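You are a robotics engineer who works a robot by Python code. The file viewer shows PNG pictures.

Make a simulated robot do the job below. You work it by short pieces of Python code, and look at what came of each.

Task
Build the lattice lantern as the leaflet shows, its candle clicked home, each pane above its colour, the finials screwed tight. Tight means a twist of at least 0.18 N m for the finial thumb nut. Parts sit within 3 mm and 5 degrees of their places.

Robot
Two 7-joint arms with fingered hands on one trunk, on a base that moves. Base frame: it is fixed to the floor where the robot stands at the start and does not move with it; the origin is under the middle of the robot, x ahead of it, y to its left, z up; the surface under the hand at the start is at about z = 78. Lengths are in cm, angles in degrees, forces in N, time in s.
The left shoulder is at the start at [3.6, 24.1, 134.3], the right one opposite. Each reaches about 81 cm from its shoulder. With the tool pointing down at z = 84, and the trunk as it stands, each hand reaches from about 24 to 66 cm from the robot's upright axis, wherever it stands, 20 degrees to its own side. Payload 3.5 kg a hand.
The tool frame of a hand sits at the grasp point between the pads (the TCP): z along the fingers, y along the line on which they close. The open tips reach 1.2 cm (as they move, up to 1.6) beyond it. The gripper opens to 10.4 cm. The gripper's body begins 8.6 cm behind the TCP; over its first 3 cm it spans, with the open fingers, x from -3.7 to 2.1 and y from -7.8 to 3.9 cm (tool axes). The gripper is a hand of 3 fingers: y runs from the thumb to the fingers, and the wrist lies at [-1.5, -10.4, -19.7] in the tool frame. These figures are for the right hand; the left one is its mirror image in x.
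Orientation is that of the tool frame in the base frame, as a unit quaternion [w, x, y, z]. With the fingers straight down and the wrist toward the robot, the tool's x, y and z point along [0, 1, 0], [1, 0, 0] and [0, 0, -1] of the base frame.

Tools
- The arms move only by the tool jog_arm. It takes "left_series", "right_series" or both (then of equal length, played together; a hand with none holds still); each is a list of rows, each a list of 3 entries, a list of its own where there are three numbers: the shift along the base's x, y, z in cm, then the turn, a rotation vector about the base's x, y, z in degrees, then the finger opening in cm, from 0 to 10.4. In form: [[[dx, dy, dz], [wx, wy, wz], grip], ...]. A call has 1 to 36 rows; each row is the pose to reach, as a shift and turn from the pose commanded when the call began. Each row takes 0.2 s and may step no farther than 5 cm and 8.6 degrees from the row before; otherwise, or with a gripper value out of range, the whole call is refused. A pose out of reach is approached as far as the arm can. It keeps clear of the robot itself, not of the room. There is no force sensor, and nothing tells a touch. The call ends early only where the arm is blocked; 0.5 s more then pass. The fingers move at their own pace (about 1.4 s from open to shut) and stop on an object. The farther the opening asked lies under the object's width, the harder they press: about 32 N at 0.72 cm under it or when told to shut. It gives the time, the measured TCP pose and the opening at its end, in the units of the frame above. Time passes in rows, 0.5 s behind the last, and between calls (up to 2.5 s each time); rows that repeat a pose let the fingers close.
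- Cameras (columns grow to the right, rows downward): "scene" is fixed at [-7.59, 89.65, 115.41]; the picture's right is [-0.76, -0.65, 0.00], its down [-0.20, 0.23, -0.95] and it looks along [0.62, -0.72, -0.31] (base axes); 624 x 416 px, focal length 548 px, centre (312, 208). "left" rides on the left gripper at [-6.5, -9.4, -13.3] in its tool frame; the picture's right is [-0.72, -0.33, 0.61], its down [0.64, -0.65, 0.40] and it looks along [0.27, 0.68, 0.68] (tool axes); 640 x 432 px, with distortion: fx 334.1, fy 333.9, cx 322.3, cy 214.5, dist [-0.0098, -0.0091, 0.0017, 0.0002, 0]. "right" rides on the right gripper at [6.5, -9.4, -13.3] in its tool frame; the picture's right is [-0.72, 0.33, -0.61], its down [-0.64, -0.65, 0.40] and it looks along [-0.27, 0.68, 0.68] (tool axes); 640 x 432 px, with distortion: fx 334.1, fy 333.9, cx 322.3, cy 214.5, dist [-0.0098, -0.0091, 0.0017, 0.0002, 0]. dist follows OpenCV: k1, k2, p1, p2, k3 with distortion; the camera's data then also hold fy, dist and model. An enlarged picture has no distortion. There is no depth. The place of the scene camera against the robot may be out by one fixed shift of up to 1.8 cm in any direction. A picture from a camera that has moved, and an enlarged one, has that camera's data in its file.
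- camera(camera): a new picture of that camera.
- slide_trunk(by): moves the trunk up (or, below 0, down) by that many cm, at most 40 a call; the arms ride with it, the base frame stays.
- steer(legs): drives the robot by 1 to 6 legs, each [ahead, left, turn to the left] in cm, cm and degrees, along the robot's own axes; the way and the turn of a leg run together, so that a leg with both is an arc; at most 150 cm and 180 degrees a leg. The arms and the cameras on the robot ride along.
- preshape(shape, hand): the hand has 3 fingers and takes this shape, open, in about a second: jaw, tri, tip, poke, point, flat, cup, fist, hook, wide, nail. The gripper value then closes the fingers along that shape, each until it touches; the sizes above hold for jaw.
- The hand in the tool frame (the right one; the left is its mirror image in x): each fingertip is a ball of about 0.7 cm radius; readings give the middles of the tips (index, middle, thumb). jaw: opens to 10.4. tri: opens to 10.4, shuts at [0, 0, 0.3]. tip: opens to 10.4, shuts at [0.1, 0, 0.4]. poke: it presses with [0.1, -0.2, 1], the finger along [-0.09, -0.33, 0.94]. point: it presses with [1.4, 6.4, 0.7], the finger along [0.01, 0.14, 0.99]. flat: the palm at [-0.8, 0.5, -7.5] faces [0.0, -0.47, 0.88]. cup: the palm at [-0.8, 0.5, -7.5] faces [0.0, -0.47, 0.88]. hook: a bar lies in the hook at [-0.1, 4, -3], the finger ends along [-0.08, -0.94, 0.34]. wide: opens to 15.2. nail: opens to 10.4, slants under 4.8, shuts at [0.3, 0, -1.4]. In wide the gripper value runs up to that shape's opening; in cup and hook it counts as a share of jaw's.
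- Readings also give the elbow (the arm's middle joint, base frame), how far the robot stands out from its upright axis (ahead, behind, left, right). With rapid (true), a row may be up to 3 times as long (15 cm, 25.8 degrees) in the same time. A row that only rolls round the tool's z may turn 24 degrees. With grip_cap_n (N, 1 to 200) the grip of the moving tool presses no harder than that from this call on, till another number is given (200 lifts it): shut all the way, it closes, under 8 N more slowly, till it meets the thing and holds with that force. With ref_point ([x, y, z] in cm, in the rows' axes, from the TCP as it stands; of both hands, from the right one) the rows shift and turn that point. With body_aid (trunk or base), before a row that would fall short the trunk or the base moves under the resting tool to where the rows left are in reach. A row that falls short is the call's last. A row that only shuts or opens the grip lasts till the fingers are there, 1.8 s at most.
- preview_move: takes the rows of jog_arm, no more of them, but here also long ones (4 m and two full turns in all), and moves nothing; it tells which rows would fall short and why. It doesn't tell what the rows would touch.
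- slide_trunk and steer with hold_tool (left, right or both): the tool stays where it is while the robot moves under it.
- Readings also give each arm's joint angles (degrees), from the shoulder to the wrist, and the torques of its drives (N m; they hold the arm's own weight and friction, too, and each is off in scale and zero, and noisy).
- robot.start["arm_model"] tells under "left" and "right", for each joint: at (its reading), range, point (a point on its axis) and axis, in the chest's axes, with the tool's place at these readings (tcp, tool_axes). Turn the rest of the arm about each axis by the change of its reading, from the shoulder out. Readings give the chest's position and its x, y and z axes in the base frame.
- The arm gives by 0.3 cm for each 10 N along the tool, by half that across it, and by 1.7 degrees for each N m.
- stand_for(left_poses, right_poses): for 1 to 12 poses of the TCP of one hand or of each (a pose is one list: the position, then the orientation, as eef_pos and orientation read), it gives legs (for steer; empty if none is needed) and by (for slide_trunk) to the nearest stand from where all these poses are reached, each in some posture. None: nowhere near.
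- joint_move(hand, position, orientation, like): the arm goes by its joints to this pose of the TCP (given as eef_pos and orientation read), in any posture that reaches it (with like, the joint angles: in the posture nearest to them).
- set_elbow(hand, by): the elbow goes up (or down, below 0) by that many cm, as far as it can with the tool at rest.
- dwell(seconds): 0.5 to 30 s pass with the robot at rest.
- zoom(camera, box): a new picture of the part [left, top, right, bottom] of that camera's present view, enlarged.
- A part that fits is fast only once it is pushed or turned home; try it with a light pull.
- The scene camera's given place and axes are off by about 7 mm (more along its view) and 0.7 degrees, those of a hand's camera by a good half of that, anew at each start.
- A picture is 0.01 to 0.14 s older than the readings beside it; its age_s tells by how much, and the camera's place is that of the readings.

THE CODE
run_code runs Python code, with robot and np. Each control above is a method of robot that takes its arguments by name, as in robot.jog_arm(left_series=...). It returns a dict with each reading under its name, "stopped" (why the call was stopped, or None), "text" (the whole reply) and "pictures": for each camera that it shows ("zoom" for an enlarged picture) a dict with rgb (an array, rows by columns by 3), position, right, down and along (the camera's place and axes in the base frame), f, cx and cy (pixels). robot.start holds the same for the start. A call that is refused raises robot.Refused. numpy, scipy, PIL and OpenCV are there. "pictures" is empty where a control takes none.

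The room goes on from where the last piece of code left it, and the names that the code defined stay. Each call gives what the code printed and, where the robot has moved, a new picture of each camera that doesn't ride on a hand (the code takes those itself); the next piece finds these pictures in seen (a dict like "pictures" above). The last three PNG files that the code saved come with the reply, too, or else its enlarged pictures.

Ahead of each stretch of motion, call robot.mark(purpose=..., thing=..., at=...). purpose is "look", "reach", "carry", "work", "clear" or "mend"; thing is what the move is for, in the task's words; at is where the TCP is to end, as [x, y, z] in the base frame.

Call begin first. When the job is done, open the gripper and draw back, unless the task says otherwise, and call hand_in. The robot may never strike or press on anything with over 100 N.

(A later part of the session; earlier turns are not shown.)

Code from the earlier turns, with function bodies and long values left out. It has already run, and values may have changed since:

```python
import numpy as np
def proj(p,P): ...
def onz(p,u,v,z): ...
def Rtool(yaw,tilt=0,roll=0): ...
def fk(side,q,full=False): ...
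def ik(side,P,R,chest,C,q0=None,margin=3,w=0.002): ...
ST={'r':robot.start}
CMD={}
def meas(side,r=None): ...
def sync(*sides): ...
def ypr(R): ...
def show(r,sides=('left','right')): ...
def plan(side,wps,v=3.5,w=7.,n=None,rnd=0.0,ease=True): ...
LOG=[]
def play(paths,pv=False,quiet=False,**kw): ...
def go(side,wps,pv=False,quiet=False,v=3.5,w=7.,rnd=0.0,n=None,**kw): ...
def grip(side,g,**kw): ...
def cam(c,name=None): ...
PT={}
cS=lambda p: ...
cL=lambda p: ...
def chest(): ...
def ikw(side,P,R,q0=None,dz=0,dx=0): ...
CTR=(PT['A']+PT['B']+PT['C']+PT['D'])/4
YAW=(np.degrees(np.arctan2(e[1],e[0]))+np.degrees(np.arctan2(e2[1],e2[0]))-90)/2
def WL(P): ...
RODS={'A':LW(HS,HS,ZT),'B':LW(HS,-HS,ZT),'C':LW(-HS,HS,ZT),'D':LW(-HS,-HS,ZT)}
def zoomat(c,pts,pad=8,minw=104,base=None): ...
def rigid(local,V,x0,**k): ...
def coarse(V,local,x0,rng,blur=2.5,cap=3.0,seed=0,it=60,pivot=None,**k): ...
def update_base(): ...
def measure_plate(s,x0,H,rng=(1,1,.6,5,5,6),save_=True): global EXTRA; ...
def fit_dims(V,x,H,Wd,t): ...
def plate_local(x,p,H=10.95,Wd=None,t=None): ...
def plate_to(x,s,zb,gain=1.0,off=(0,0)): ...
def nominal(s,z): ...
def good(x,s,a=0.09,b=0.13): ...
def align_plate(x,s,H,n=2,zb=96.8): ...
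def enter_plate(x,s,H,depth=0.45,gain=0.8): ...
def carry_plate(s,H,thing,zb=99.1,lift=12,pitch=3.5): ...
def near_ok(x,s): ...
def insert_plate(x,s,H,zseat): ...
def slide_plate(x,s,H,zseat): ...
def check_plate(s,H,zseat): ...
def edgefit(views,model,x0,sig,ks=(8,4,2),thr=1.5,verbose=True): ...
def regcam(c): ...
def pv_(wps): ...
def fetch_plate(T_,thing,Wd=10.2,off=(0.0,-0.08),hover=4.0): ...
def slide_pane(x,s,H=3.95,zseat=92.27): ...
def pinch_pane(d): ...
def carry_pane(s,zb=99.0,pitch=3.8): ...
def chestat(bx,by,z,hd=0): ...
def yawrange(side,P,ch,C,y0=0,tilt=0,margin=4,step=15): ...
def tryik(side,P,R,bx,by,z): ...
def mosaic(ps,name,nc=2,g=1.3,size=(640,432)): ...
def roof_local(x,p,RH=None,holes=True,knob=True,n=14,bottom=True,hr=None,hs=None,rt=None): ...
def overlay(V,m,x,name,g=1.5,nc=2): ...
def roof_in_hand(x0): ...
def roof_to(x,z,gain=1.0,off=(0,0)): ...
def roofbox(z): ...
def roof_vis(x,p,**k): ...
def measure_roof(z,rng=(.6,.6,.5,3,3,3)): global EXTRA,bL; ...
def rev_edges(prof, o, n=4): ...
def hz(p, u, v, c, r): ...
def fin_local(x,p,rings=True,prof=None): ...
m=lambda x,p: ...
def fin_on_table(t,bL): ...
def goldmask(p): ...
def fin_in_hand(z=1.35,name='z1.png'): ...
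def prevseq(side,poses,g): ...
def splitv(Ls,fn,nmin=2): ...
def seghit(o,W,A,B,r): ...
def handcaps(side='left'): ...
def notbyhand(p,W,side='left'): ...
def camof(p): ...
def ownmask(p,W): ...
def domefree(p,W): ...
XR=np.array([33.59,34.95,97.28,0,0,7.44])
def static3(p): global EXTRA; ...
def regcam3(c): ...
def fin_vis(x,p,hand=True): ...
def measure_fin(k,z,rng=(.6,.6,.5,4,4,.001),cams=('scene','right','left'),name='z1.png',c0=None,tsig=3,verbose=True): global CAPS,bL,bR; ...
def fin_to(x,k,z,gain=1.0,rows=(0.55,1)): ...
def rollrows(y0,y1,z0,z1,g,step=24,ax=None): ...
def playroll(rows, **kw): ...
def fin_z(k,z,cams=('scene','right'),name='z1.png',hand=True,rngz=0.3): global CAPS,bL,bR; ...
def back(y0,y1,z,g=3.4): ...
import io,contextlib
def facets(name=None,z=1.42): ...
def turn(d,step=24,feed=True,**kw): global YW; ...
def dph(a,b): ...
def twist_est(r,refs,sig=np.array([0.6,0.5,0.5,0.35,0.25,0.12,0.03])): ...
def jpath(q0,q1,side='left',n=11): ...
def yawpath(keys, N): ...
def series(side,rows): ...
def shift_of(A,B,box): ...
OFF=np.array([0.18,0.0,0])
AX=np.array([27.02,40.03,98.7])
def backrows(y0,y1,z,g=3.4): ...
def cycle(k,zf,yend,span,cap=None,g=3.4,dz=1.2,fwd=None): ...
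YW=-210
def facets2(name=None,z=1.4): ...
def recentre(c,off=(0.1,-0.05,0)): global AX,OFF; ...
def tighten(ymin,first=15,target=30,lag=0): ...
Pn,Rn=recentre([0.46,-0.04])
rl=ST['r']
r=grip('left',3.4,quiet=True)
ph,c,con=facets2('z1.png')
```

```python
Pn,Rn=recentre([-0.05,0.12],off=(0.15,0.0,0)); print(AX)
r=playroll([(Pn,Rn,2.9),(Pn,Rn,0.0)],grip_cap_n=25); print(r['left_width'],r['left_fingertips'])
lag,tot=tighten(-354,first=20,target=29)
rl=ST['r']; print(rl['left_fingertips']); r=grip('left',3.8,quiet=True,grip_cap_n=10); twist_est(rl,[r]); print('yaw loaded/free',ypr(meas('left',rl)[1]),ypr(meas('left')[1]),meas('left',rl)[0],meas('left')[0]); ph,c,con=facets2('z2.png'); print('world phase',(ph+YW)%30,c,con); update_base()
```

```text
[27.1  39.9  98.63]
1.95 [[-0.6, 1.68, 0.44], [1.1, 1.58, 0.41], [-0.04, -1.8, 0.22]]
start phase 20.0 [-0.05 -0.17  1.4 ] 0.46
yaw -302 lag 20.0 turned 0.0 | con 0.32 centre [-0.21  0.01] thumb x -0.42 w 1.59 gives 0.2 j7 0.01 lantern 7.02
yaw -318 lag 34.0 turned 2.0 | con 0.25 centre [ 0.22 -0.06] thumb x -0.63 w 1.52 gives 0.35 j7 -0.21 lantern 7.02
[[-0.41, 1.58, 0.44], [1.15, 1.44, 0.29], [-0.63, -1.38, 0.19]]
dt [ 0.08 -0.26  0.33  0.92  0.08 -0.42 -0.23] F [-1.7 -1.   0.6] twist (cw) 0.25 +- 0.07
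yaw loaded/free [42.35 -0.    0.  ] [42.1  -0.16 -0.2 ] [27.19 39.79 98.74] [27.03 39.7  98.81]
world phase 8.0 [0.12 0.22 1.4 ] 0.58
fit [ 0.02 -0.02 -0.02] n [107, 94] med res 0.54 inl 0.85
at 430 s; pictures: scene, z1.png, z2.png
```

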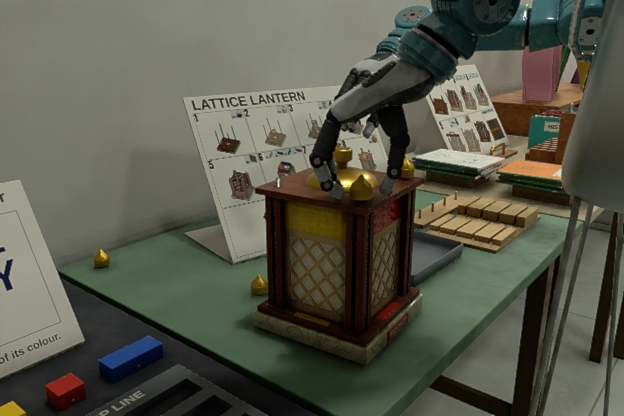

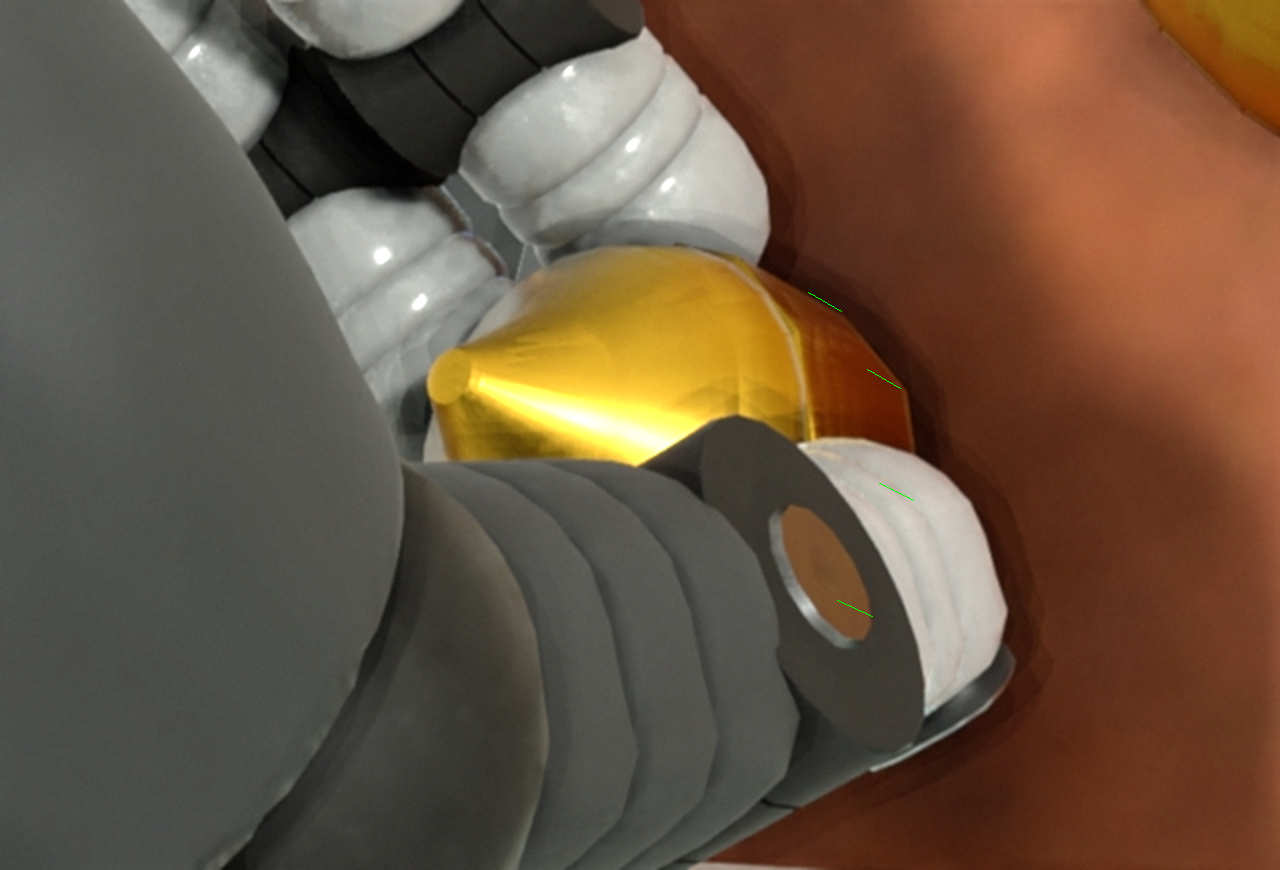

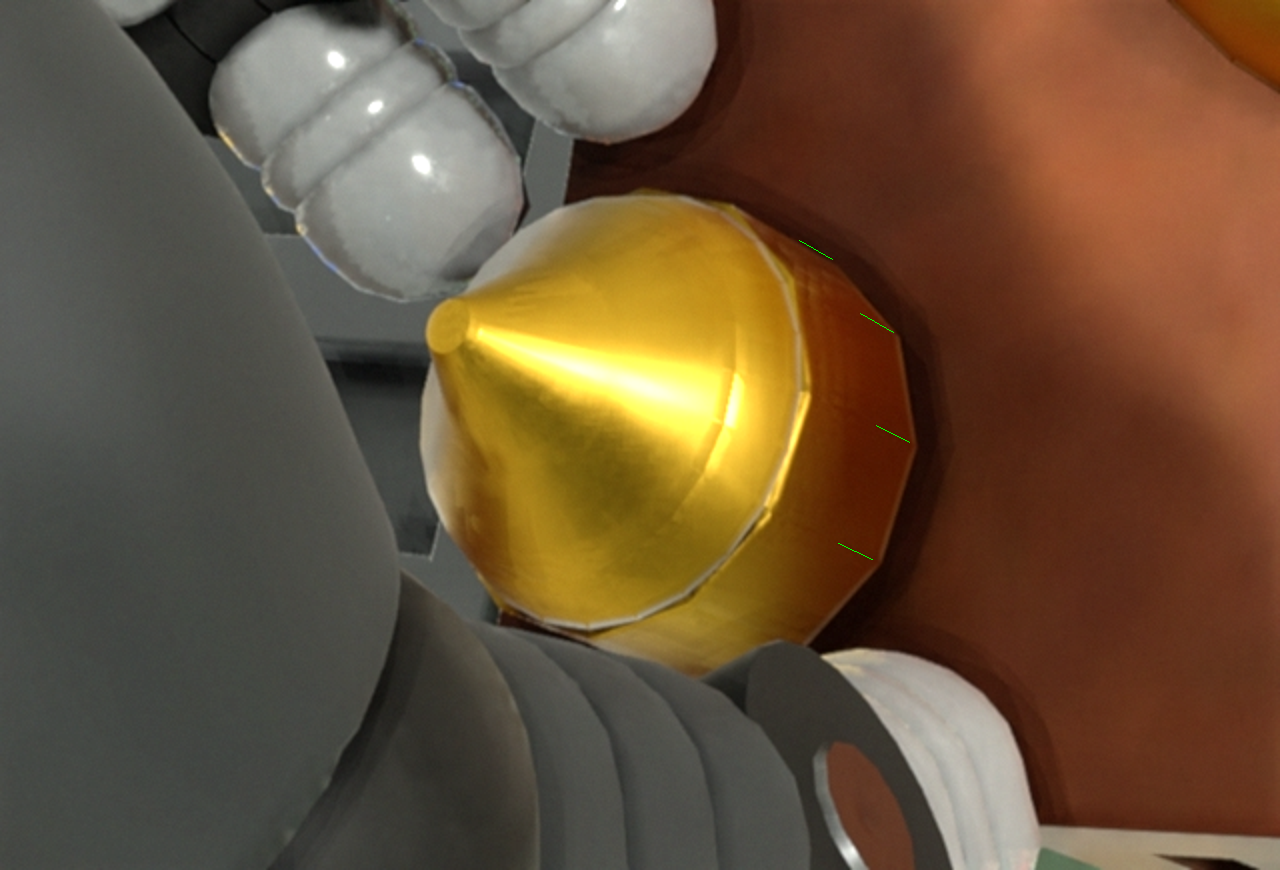

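```python
Pn,Rn=recentre([0.14,0.1],off=(-0.05,0.0,0)); print(AX)
r=playroll([(Pn,Rn,2.9),(Pn,Rn,0.0)],grip_cap_n=32); print(r['left_width'],r['left_fingertips'])
lag,tot=tighten(-363,first=20,target=40)
rl=ST['r']; print(rl['left_fingertips']); r=grip('left',3.8,quiet=True,grip_cap_n=10); twist_est(rl,[r]); print('yaw loaded/free',ypr(meas('left',rl)[1]),ypr(meas('left')[1]),meas('left',rl)[0],meas('left')[0]); ph,c,con=facets2('z2.png'); print('world phase',(ph+YW)%30,c,con); update_base()
```

```text
[27.18 39.96 98.63]
1.72 [[-0.66, 1.34, 0.36], [1.1, 1.17, 0.36], [-0.05, -1.87, 0.32]]
start phase 26.0 [-0.06 -0.07  1.4 ] 0.58
yaw -338 lag -8.0 turned 28.0 | con 0.43 centre [-0.22 -0.28] thumb x -0.33 w 1.26 gives -0.14 j7 0.05 lantern 7.02
yaw -354 lag 2.0 turned 34.0 | con 0.32 centre [-0.32  0.08] thumb x -0.75 w 1.15 gives 0.16 j7 0.02 lantern 7.02
yaw -363 lag 3.0 turned 42.0 | con 0.32 centre [-0.39 -0.03] thumb x -0.69 w 1.16 gives 0.41 j7 -0.09 lantern 7.12
[[-0.64, 1.59, 0.43], [1.26, 0.85, 0.3], [-0.69, -1.72, 0.11]]
dt [ 1.95 -1.46  1.69 -0.27 -1.11 -0.05 -0.13] F [ 2.5 -2.6  2.7] twist (cw) 0.34 +- 0.06
yaw loaded/free [-2.59  0.32  0.01] [-3.24 -0.16 -0.17] [27.08 40.17 98.73] [27.05 40.01 98.81]
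world phase 28.0 [-0.11 -0.09  1.4 ] 0.47
fit [ 0.01 -0.02 -0.1 ] n [107, 94] med res 0.56 inl 0.87
at 435 s; pictures: scene, z1.png, z2.png
```

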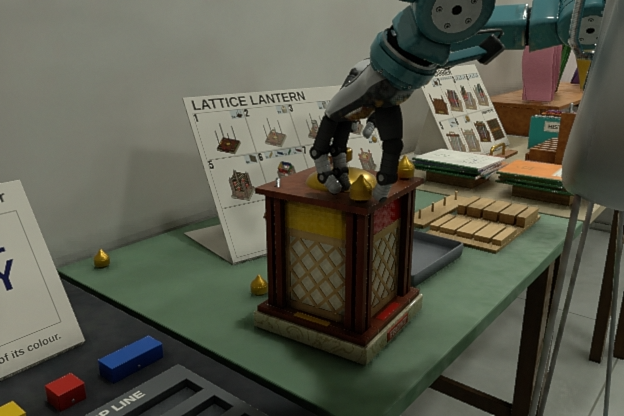

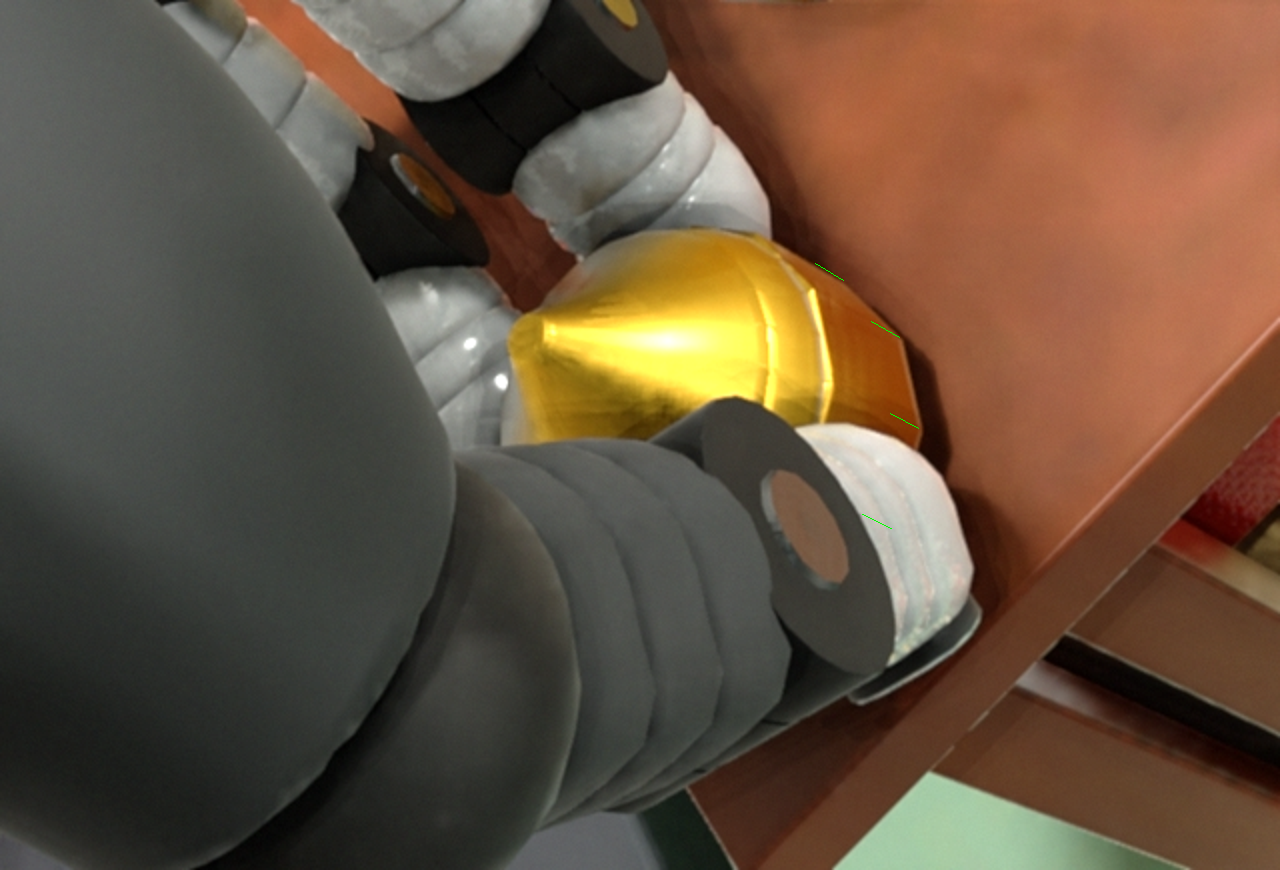

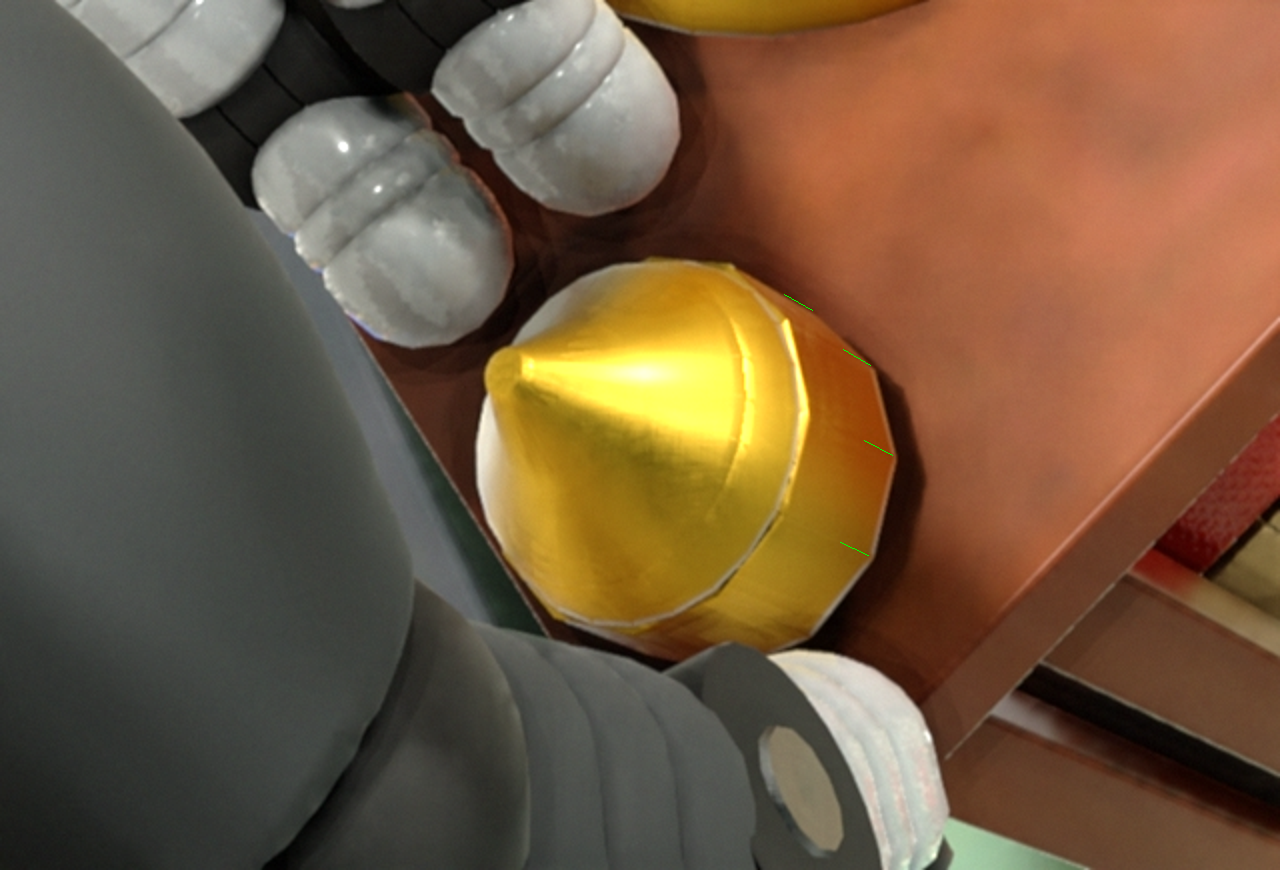

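```python
FINS=['D','C']; XR[5]+=YAW-7.54; XR[:2]+=CTR[:2]-[33.47,34.97]
S=cS(cam('scene')); ch,C=chest()
for u,v in [(561,190),(564,165),(577,100),(592,45),(575,205),(600,215),(560,250),(545,330)]:
    o=np.asarray(S['position']); d=onz(S,u,v,70 if v>100 else 125)-o; d/=np.linalg.norm(d); 
    if d@S['along']<0: d=-d
    t=((ch[:2]-o[:2])@d[:2])/(d[:2]@d[:2]); Q=o+t*d; print((u,v),Q.round(1),'rel chest',(C.T@(Q-ch)).round(1),'r',np.hypot(*(Q-ch)[:2]).round(1))
for bx,by,z in [(0,27.6,136),(0,27.6,128),(0,27.6,124)]:
    print('f1',z,tryik('left',[47.26,37,79.5],Rtool(-115),bx,by,z))
for bx,z in [(0,114),(0,111),(-1.5,111),(1,114)]:
    print('f4',bx,z,tryik('left',[74.54,46.94,79.5],Rtool(0),bx,27.6,z))
print([ (r['time'],r['stands out'],r['chest position']) for r in LOG if r['chest position'][2]<112][:3])
```

```text
(561, 190) [ 8.6 31.1 99.9] rel chest [ 15.1   3.8 -36. ] r 14.4
(564, 165) [  8.7  31.1 102.5] rel chest [ 15.1   3.9 -33.4] r 14.4
(577, 100) [  8.3  30.9 109. ] rel chest [ 14.5   3.7 -27. ] r 14.1
(592, 45) [  7.8  30.6 114. ] rel chest [ 13.8   3.4 -22. ] r 13.5
(575, 205) [ 7.3 30.4 98.4] rel chest [ 13.9   3.1 -37.6] r 12.9
(600, 215) [ 5.1 29.4 97.6] rel chest [ 11.7   2.1 -38.5] r 10.5
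(560, 250) [ 8.  30.7 93.4] rel chest [ 14.7   3.5 -42.6] r 13.7
(545, 330) [ 8.3 30.9 83.9] rel chest [ 15.4   3.7 -52.1] r 14.0
f1 136 (3.0, [50, -6, 4, 11, 28, -73, -124], [28.0, 49.0, 118.0])
f1 128 (0.0, [48, 7, -40, 42, 69, -83, -102], [27.0, 53.0, 108.0])
f1 124 (0.0, [48, 13, -41, 58, 71, -88, -91], [27.0, 56.0, 103.0])
f4 0 114 (0.0, [74, 8, -41, 34, 28, -54, 18], [37.0, 54.0, 102.0])
f4 0 111 (0.0, [73, 12, -39, 48, 26, -63, 21], [37.0, 56.0, 98.0])
f4 -1.5 111 (0.0, [78, 9, -40, 37, 29, -58, 18], [37.0, 54.0, 100.0])
f4 1 114 (0.0, [70, 10, -40, 42, 26, -57, 20], [37.0, 55.0, 100.0])
[(12.1, [82.0, 24.0, 35.7, 54.2], [8.89, 22.76, 108.5]), (13.2, [81.5, 24.0, 35.7, 54.2], [8.89, 22.76, 108.5]), (14.9, [73.6, 24.0, 39.5, 54.2], [8.89, 22.76, 108.5])]
at 435 s; pictures: none, as the robot has not moved
```

```python
def frange(P,ch,C,q0=np.array([75,15,-100,85,-75,90,55.]),y0=-183,margin=3):
    q0,e=ik('left',P,Rtool(y0),ch,C,q0,margin=margin); out=[]
    if e>0.2: return ('fail',round(e,1))
    for s in (1,-1):
        q=q0; y=y0
        while abs(y-y0)<260:
            q2,e=ik('left',P,Rtool(y+s*16),ch,C,q,margin=margin)
            if e>0.15 or np.abs(q2-q).max()>45: break
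            q=q2; y+=s*16
        out.append((y,q.round().astype(int).tolist(),(C@fk('left',q,True)[2][3]+ch).round().tolist()))
    return q0.round().astype(int).tolist(),out
for z in (127,136):
    ch_,C_=chestat(0,27.6,z)
    for k in 'AB': print(z,k,frange([*RODS[k][:2],98.7],ch_,C_))
ch_,C_=chestat(0,27.6,111); print(ik('left',[74.54,46.94,79.5],Rtool(0),ch_,C_,np.array([73,12,-45,48,-150,63,-150.])))
```

```text
127 A ([87, 26, -95, 87, -65, 101, 59], [(-87, [85, 56, -95, 117, -81, 48, 146], [24.0, 75.0, 123.0]), (-423, [123, 45, -144, 127, -114, 17, -152], [26.0, 72.0, 136.0])])
127 B ([86, 5, -93, 67, -65, 102, 61], [(-87, [85, 35, -94, 109, -91, 47, 164], [31.0, 66.0, 122.0]), (-423, [123, 17, -141, 119, -142, 15, -102], [32.0, 59.0, 139.0])])
136 A ([76, 20, -99, 73, -72, 96, 49], [(-71, [68, 53, -95, 111, -104, 37, 166], [22.0, 74.0, 127.0]), (-423, [104, 39, -144, 115, -147, 11, -126], [28.0, 69.0, 139.0])])
136 B ([75, -2, -98, 48, -71, 98, 48], [(-55, [21, 13, -36, 110, -149, 80, 169], [15.0, 56.0, 108.0]), (-423, [104, 15, -142, 107, -161, 15, -92], [33.0, 58.0, 140.0])])
(array([  74.87,   13.56,  -45.4 ,   47.79, -148.9 ,   61.3 , -156.12]), 0.00013342105781338537)
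at 435 s; pictures: none, as the robot has not moved
```

```python
P,R=CMD['left']
lw=[(P+[0,0,4.2],R,4.0,2.2),([36,43,106.5],Rtool(-2),4.0,3.5),([61.3,46.8,113],Rtool(0),4.0,4.0)]
pl=plan('left',lw,rnd=1.0); pr=plan('right',[([36,3,118],Rtool(80,20),3.0)],n=len(pl))
play({'left':pl,'right':pr},pv=True)
q=np.array(ST['r']['left_joint angles'])
for p,r_,g in pl[1::2]:
    q,e,el=ikw('left',p,r_,q0=q); print(p,q,e,el)
```

```text
13 rows; every row is in reach
left fingertips at the last pose, as now bent (base frame): [[63.8, 46.3, 112.8], [63.9, 48.0, 112.9], [58.5, 46.8, 112.9]]
right fingertips at the last pose, as now bent (base frame): [[35.7, 5.3, 118.6], [37.4, 5.0, 118.6], [35.6, 1.1, 117.2]]
[ 27.45  40.1  101.68] [  98.   29. -135.  137. -155.   76.  -54.] 0.0 [ 24.3  64.  137.4]
[ 31.52  41.48 104.64] [ 106.   33. -134.  133. -148.   68.  -62.] 0.0 [ 22.9  66.1 140.7]
[ 37.77  43.21 106.9 ] [ 111.   35. -134.  123. -139.   57.  -73.] 0.0 [ 21.8  67.1 143. ]
[ 44.96  44.35 108.8 ] [ 113.   33. -133.  108. -128.   48.  -86.] 0.0 [ 22.2  65.9 144. ]
[ 52.22  45.44 110.67] [ 110.   29. -130.   88. -113.   42. -105.] 0.0 [ 23.5  63.8 143.3]
[ 59.48  46.53 112.53] [ 103.   22. -122.   63.  -97.   43. -130.] 0.0 [ 25.3  60.6 140.3]
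at 435 s; pictures: scene
```

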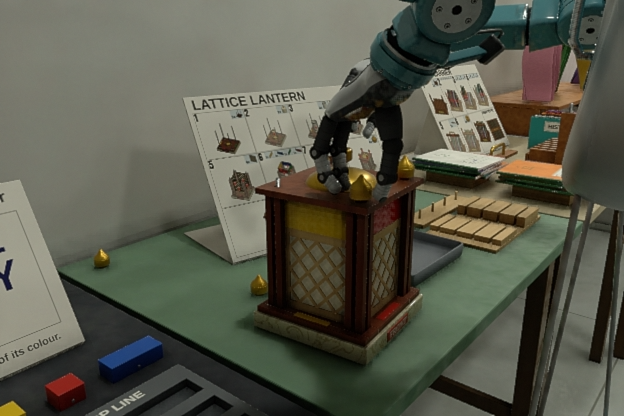

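```python
robot.mark(purpose='reach',thing='finial',at=[74.5,46.9,79.5])
r=play({'left':pl,'right':pr},quiet=True); print(r['stopped'])
r=robot.steer(legs=[[6.5,0,0]]); ST['r']=r; LOG.append(r); sync(); show(r); update_base()
```

```text
None
t 440.1 stopped: None
left P [ 67.51  46.66 113.37] ypr [-0.   -0.08 -0.24] w 4.1 | cmd [ 67.51  46.66 113.37] [-0.   -0.08 -0.24] 
   q [99.2, 21.1, -114.9, 55.5, -96.3, 45.8, -136.6] elbow [32.74, 60.0, 138.83] 
   tq [17.52, 0.1, 4.87, -1.49, -0.3, -0.54, 0.09] tips [[-0.51, 2.59, 0.43], [1.07, 2.75, 0.44], [-0.05, -2.82, 0.3]]
right P [ 42.49   3.02 118.25] ypr [80.23 19.76 -0.04] w 2.97 | cmd [ 42.49   3.02 118.25] [80.23 19.76 -0.04] 
   q [39.5, 57.8, -24.4, 100.9, 113.1, -76.0, -53.6] elbow [15.93, -21.91, 124.78] 
   tq [13.05, 5.22, 4.81, 1.61, 0.49, 0.6, 0.11] tips [[0.56, 2.12, 0.34], [-1.16, 2.2, 0.33], [0.06, -2.17, 0.35]]
chest [1.2, 27.19, 136.5] pitch 2.0 base [0.27, 27.13, 0.1]
fit [ 0.02 -0.02 -0.04] n [107, 101] med res 0.57 inl 0.85
at 440 s; pictures: scene, 1894_zoom.png, 1895_zoom.png
```

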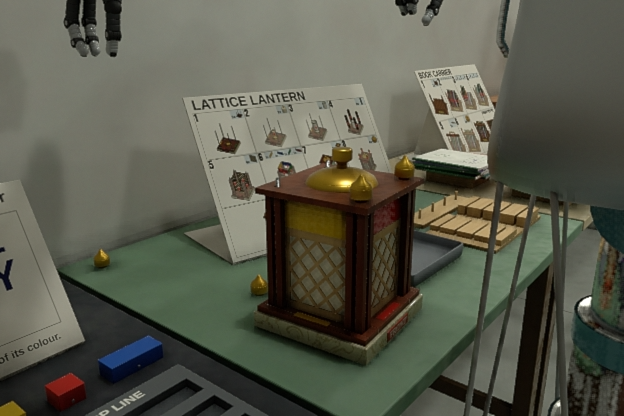

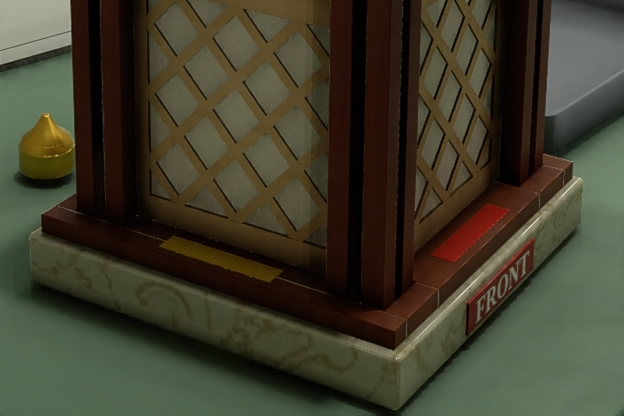

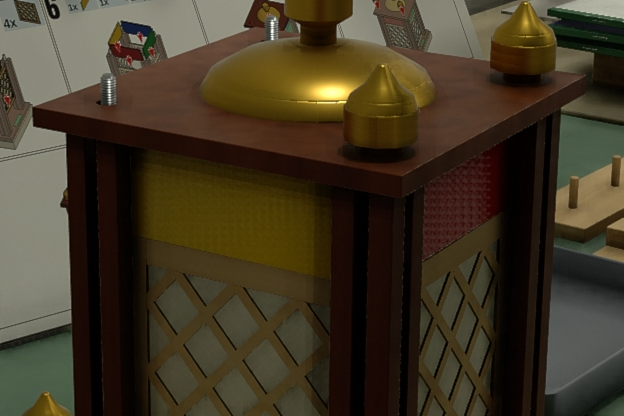

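```python
r=robot.slide_trunk(by=-24.5); ST['r']=r; LOG.append(r); sync(); show(r)
bL=cam('left'); t4=PT['f4']; mosaic([bL,zoomat('left',[t4+[a_,a_,h] for a_ in (-3,3) for h in (-3,1)],base=bL)],'z1.png'); print(proj(cL(bL),[t4]))
```

```text
t 443.8 stopped: None
left P [67.69 46.76 88.88] ypr [ 0.08 -0.   -0.16] w 4.1 | cmd [67.69 46.76 88.88] [ 0.08 -0.   -0.16] 
   q [104.4, 34.4, -100.1, 80.8, -117.1, 58.1, -123.0] elbow [35.72, 66.17, 112.38] 
   tq [15.33, -0.55, 6.22, -0.71, -0.33, -0.53, -0.01] tips [[-0.51, 2.59, 0.43], [1.07, 2.75, 0.44], [-0.05, -2.82, 0.3]]
right P [42.49  2.99 93.83] ypr [80.05 19.62  0.32] w 2.97 | cmd [42.49  2.99 93.83] [80.05 19.62  0.32] 
   q [30.0, 57.9, -3.6, 115.2, 110.9, -79.1, -47.2] elbow [17.11, -22.18, 97.27] 
   tq [9.33, 6.15, 4.49, 0.75, 0.48, 0.73, 0.08] tips [[0.56, 2.12, 0.34], [-1.16, 2.2, 0.33], [0.06, -2.17, 0.35]]
chest [7.52, 27.19, 112.16] pitch 11.9 base [0.29, 27.13, 0.1]
[[354.35 239.48]]
at 444 s; pictures: scene, z1.png
```

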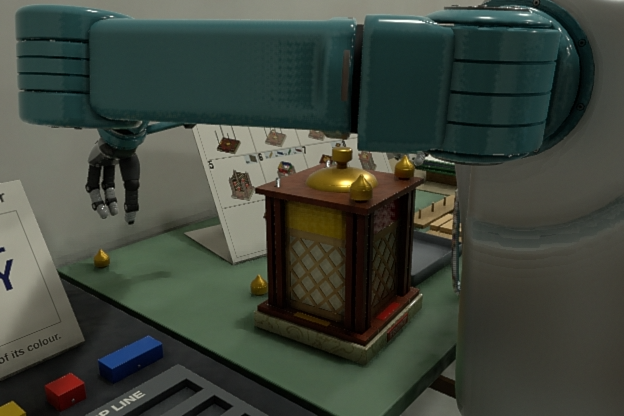

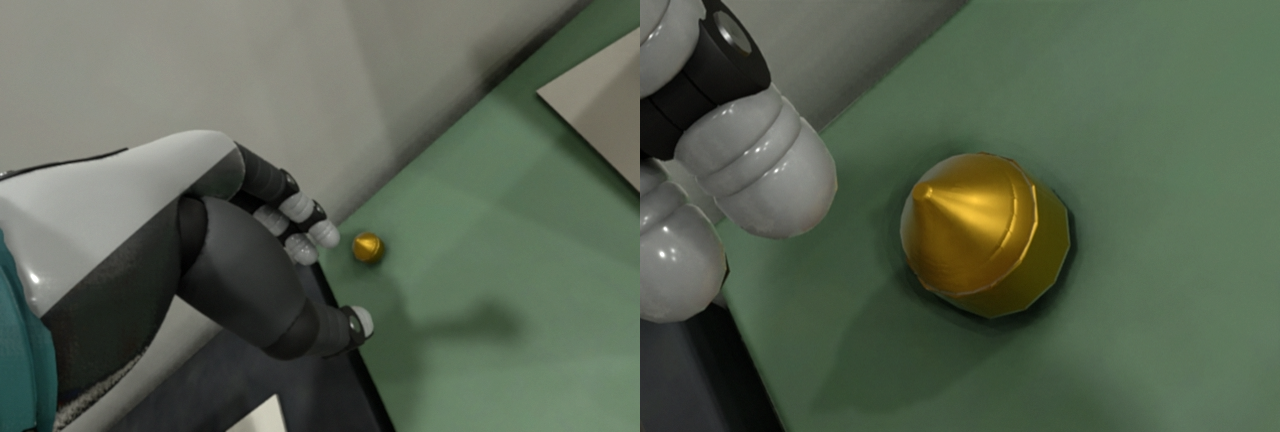

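```python
xf_=fin_on_table(t4,bL)
ps=zoomat('scene',[t4+[0,0,h] for h in (-3.5,0.5)]); pl_=zoomat('left',[t4+[a_,a_,h] for a_ in (-2,2) for h in (-3,1)],base=bL); x0=np.r_[xf_[:3],0,0,0]
x=coarse([ps,pl_],fin_local,x0,(.4,.4,.4,.001,.001,.001),blur=2.0); m=rigid(fin_local,[ps,pl_],x); x=edgefit([ps,pl_],m,x,[.5,.5,.5,.01,.01,.01],ks=(4,2),thr=1.0); overlay([ps,pl_],m,x,'z2.png')
Rg=Rtool(0); G=np.r_[x[0]+0.05,x[1],x[2]+1.3]-Rg.apply([0.15,0.0,0]); print(G)
wps=[(G+[-0.6,0,4.2],Rg,3.8,2.6),(G,Rg,3.7,1.4)]
go('left',wps,rnd=0.5,pv=True)
```

```text
coarse [74.5  46.87 78.2   0.01  0.   -0.01] 0.9
fit [74.48 46.84 78.2   0.01  0.   -0.01] n [54] med res 0.58 inl 0.76
finial [74.48 46.84 78.2 ] vs [74.54 46.94 81.21]
coarse [74.58 46.91 78.15  0.    0.   -0.  ] 0.81
fit [74.54 46.88 78.18  0.    0.   -0.  ] n [45, 50] med res 1.03 inl 0.59
[74.59 46.73 79.48]
8 rows; every row is in reach
left fingertips at the last pose, as now bent (base frame): [[77.1, 46.1, 78.9], [77.2, 47.8, 78.9], [71.7, 46.7, 79.1]]
at 444 s; pictures: scene, z1.png, z2.png
```

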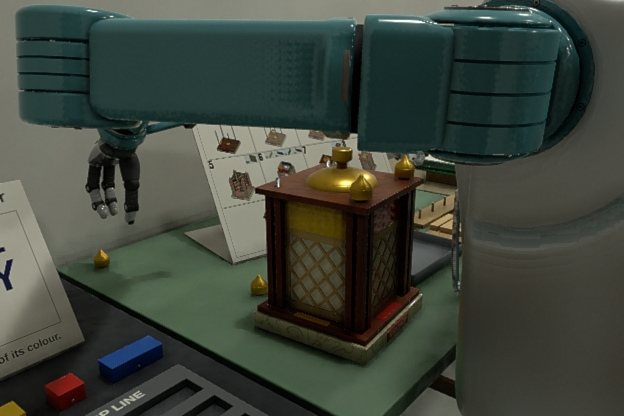

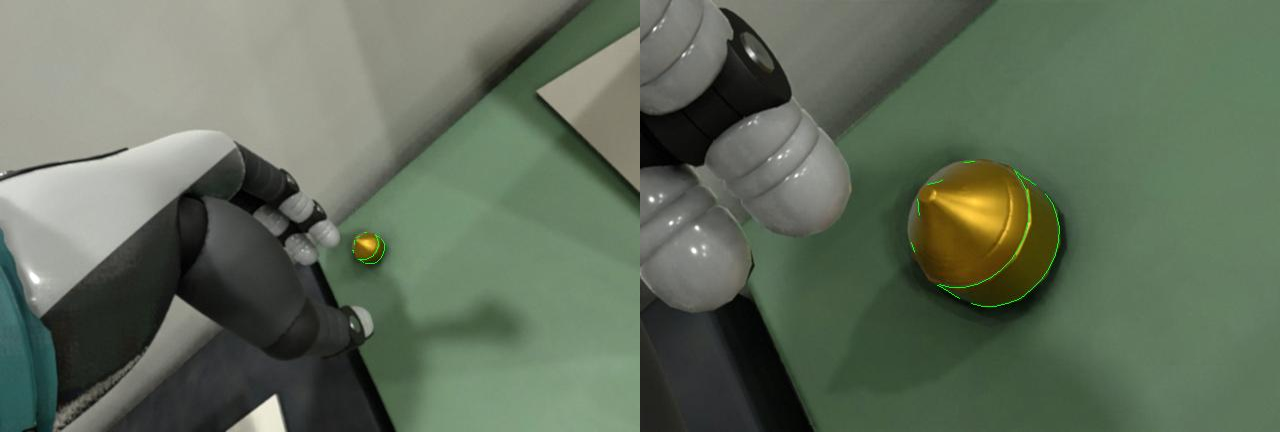

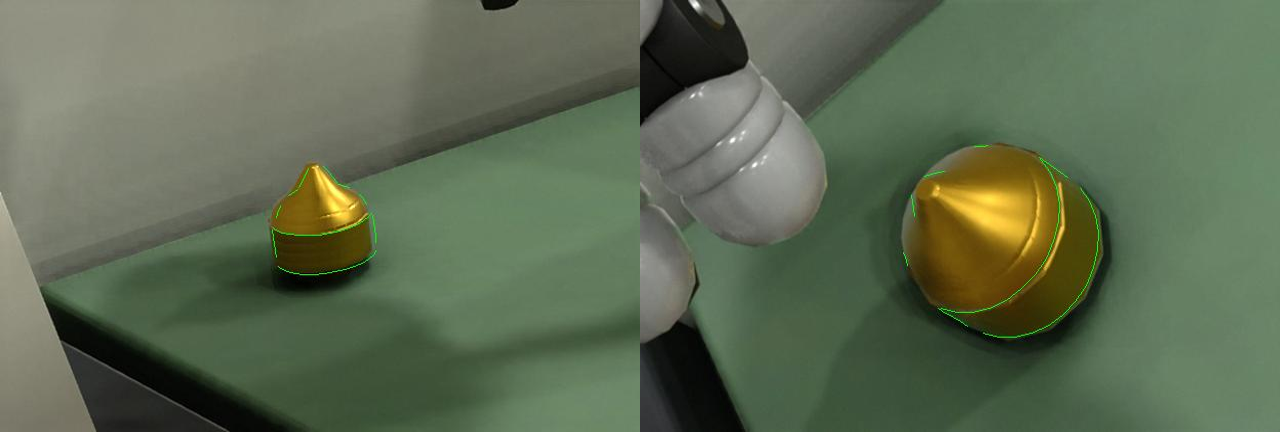

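```python
G=np.array([74.52,46.72,79.58]); wps=[(G+[-0.6,0,4.2],Rg,3.8,2.6),(G,Rg,3.7,1.4)]
r=go('left',wps,rnd=0.5); ph,c,con=facets2('z2.png'); print(c)
b=zoomat('scene',[G+[a_,a_,h] for a_ in (-2,2) for h in (-2,5)]); mosaic([b],'z1.png',nc=1,g=1.6,size=(960,640))
```

```text
t 445.8 stopped: None
left P [74.32 46.55 79.33] ypr [ 0.08 -0.08 -0.24] w 3.92 | cmd [74.52 46.72 79.58] [ 0. -0.  0.] 
   q [92.0, 17.6, -98.9, 44.0, -111.1, 43.6, -140.6] elbow [38.46, 57.68, 106.21] 
   tq [17.36, 0.76, 4.37, -0.16, -0.26, -0.53, 0.04] tips [[-0.51, 2.59, 0.43], [1.09, 2.64, 0.4], [0.01, -2.72, 0.28]]
chest [7.53, 27.19, 112.16] pitch 11.9 base [0.3, 27.13, 0.1]
[0.61 0.49 1.4 ]
at 446 s; pictures: scene, z2.png, z1.png
```

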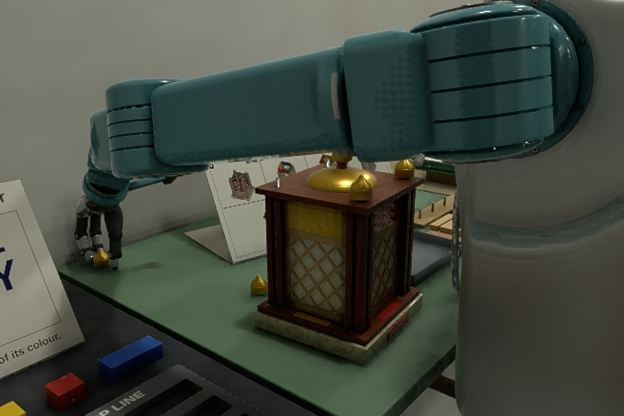

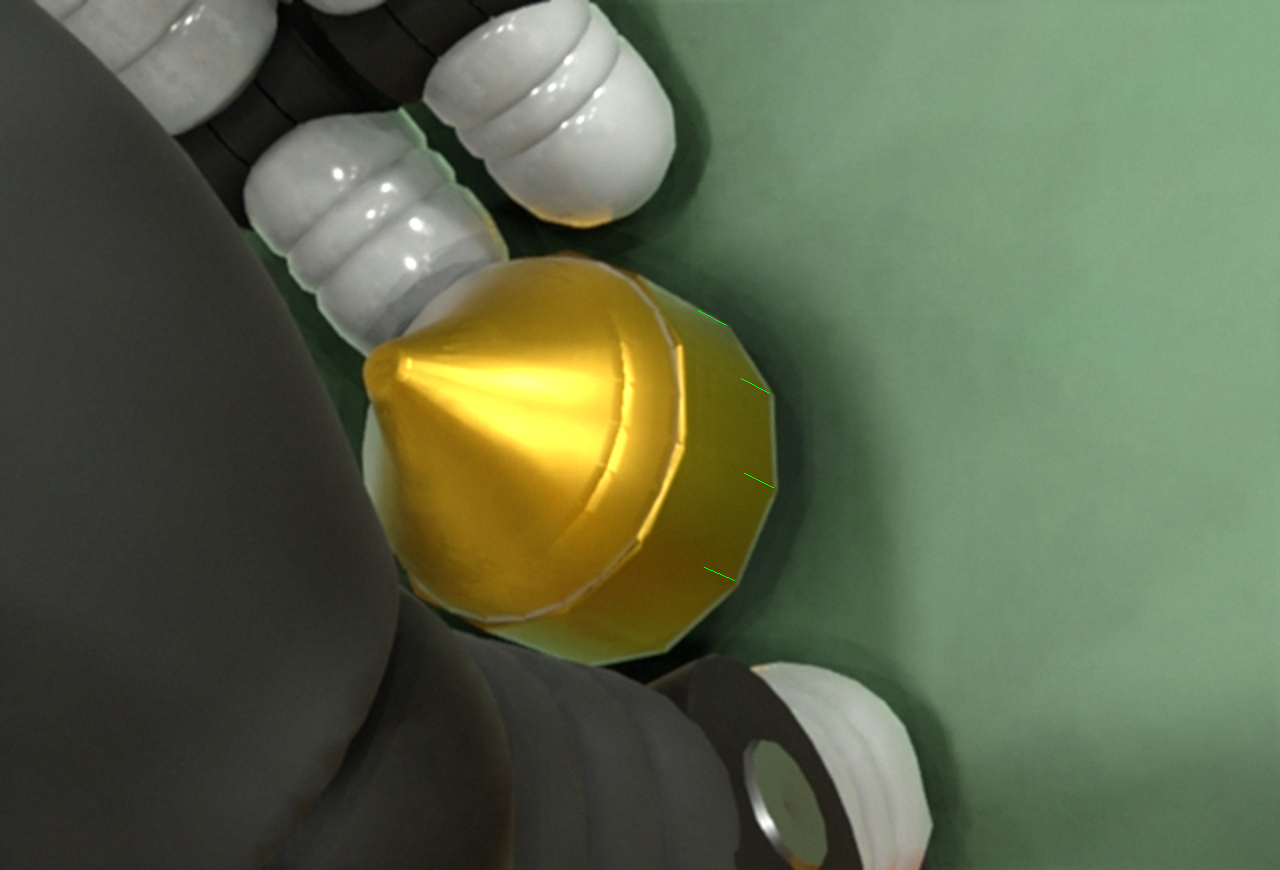

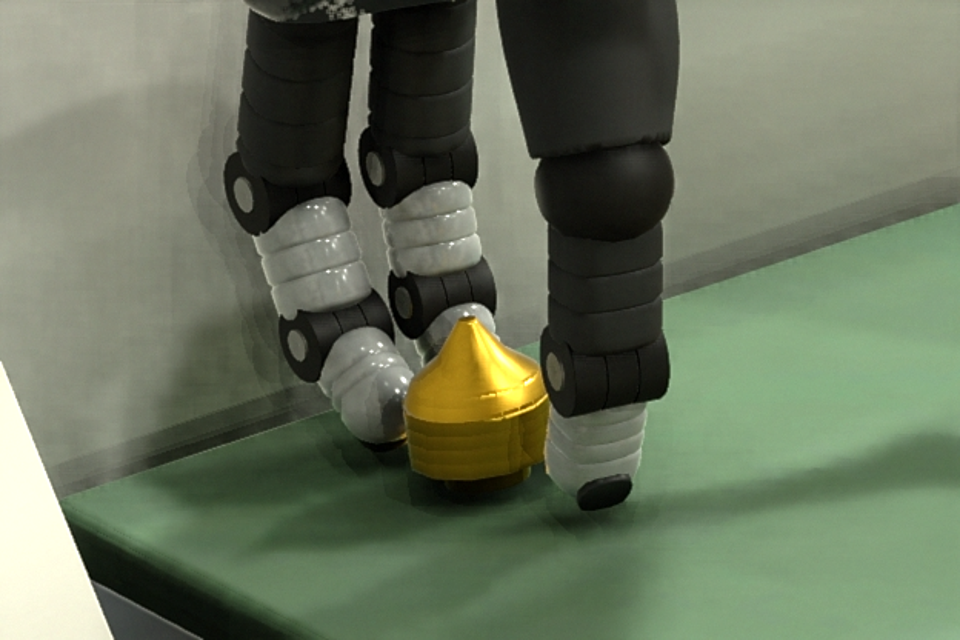

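```python
P,R=CMD['left']; Pn=P+[0.25,0.3,0.22]
r=play({'left':[(Pn,R,3.3),(Pn,R,0.0)]},grip_cap_n=10); x,p1=fin_in_hand(1.38)
```

```text
t 447.3 stopped: None
left P [74.49 46.89 79.72] ypr [ 0.08 -0.08 -0.08] w 2.03 | cmd [74.77 47.02 79.8 ] [ 0. -0.  0.] 
   q [92.2, 17.5, -98.5, 43.0, -110.3, 43.7, -142.1] elbow [38.39, 57.8, 106.26] 
   tq [17.05, 0.39, 4.35, -0.22, -0.23, -0.58, 0.08] tips [[-0.57, 1.51, 0.42], [1.06, 1.47, 0.39], [-0.16, -2.09, 0.31]]
chest [7.53, 27.19, 112.15] pitch 11.9 base [0.3, 27.13, 0.1]
coarse [74.41 46.82 78.33  0.56 -4.48  0.  ] 0.62
fit [74.36 46.85 78.33  1.28 -2.38  0.  ] n [42] med res 0.42 inl 0.86
in tool [-0.04 -0.12  1.39] axis [1.36 2.47]
at 447 s; pictures: scene, z1.png
```

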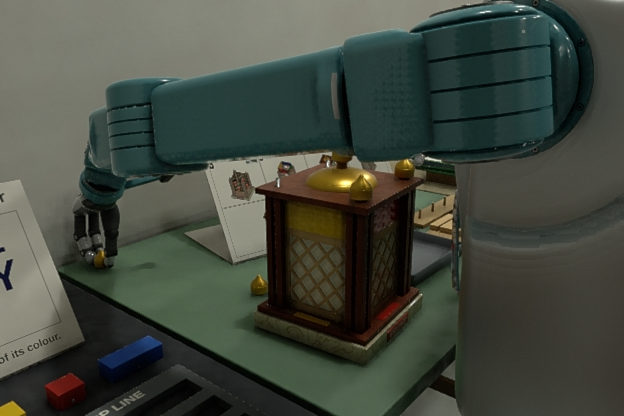

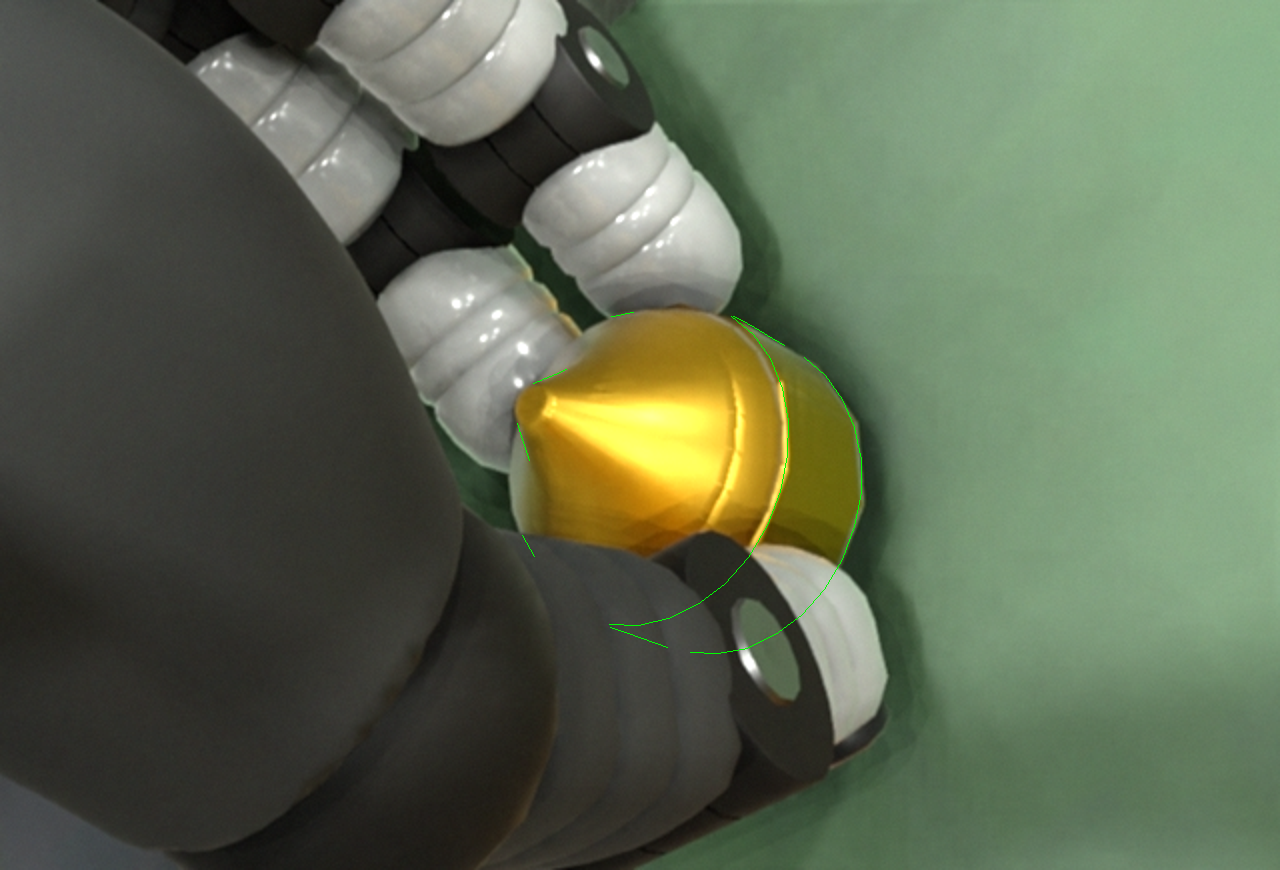

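```python
K='B'; robot.mark(purpose='carry',thing='finial',at=[RODS[K][0],RODS[K][1],99.0])
P,R=CMD['left']; r=go('left',[(P+[-0.4,0,3],R,None,1.6),([62,45,90],R,None,3.5)],rnd=0.8,quiet=True); print(r['stopped'],r['left_width'])
r=robot.slide_trunk(by=15); ST['r']=r; LOG.append(r); sync(); show(r)
P,R=CMD['left']; Y0=-105; Rh=Rtool(Y0); H=np.r_[RODS[K][:2],100.5]-Rh.apply([0.15,-0.1,0])
keys=[(0,P,-360,0),(1,P+[-1.2,-0.8,0],-354,0),(7,[42.5,32,104],-250,0),(12,H+[0,0,2.2],-135,0),(14,H+[0,0,1.0],Y0,0),(15,H,Y0,0)]
pl=yawpath(keys,15); ser=series('left',pl); print(np.diff([0]+[s[1][2] for s in ser]).round(1))
print(robot.preview_move(left_series=ser+[[(H-P-[0,0,1.6]).tolist(),[0,0,ser[-1][1][2]-d],0] for d in range(24,330,24)])['text'])
q=np.array(ST['r']['left_joint angles'])
for p,r_,g in pl[1::2]+[pl[-1]]:
    q,e,el=ikw('left',p,r_,q0=q); print(p,ypr(r_)[0].round(),q,e,el)
```

```text
None 1.66
t 451.7 stopped: None
left P [ 61.78  44.86 104.84] ypr [-0.   -0.32 -0.16] w 1.66 | cmd [ 61.78  44.86 104.84] [-0.   -0.32 -0.16] 
   q [92.7, 34.5, -91.0, 84.8, -121.9, 65.4, -122.2] elbow [31.74, 65.91, 125.75] 
   tq [16.5, 0.76, 7.03, 0.17, -0.51, -0.43, 0.08] tips [[-0.62, 1.44, 0.36], [1.06, 1.47, 0.39], [0.03, -1.73, 0.38]]
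right P [ 42.61   3.17 108.64] ypr [80.26 19.8  -0.28] w 2.97 | cmd [ 42.61   3.17 108.64] [80.26 19.8  -0.28] 
   q [33.4, 50.7, -9.1, 105.4, 105.9, -84.6, -48.9] elbow [16.68, -19.78, 111.29] 
   tq [13.04, 6.13, 4.36, 1.9, 0.56, 0.52, 0.2] tips [[0.56, 2.12, 0.34], [-1.16, 2.2, 0.33], [0.06, -2.17, 0.35]]
chest [3.11, 27.15, 126.86] pitch 4.8 base [0.31, 27.13, 0.1]
[ 8.5 14.8 17.3 17.3 17.3 17.3 18.6 21.7 23.  23.  23.  21.2 16.8 11.7  3.3]
every row is in reach
left fingertips at the last pose, as now bent (base frame): [[40.1, 28.5, 98.5], [41.6, 29.4, 98.5], [38.9, 31.5, 98.6]]
[ 57.57  42.05 104.7 ] 23.0 [  93.   29.  -92.   93. -129.   87.  -90.] 0.0 [ 32.9  63.2 125.8]
[ 51.54  38.03 104.42] 58.0 [  91.   15.  -89.   90. -123.  114.  -53.] 0.0 [ 34.9  56.2 124.6]
[ 45.51  34.01 104.14] 93.0 [ 101.    2. -104.   80.  -88.  114.  -12.] 0.0 [ 35.2  49.3 129.4]
[ 41.96  31.58 103.74] 133.0 [  99.   -2. -103.   67.  -68.  114.   23.] 0.0 [ 35.1  47.3 128.1]
[ 40.88  30.75 103.22] 179.0 [  96.    6. -100.   68.  -53.  100.   60.] 0.0 [ 35.4  51.7 127. ]
[ 39.92  30.02 102.62] -137.0 [  97.   21. -101.   86.  -50.   71.   98.] 0.0 [ 34.2  59.6 127.2]
[ 39.8   29.92 101.41] -108.0 [ 101.   29. -108.  100.  -58.   48.  126.] 0.0 [ 32.7  63.6 128.6]
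[ 39.8   29.92 100.5 ] -105.0 [ 101.   30. -110.  102.  -60.   44.  130.] 0.0 [ 32.6  63.8 128.5]
at 452 s; pictures: scene
```

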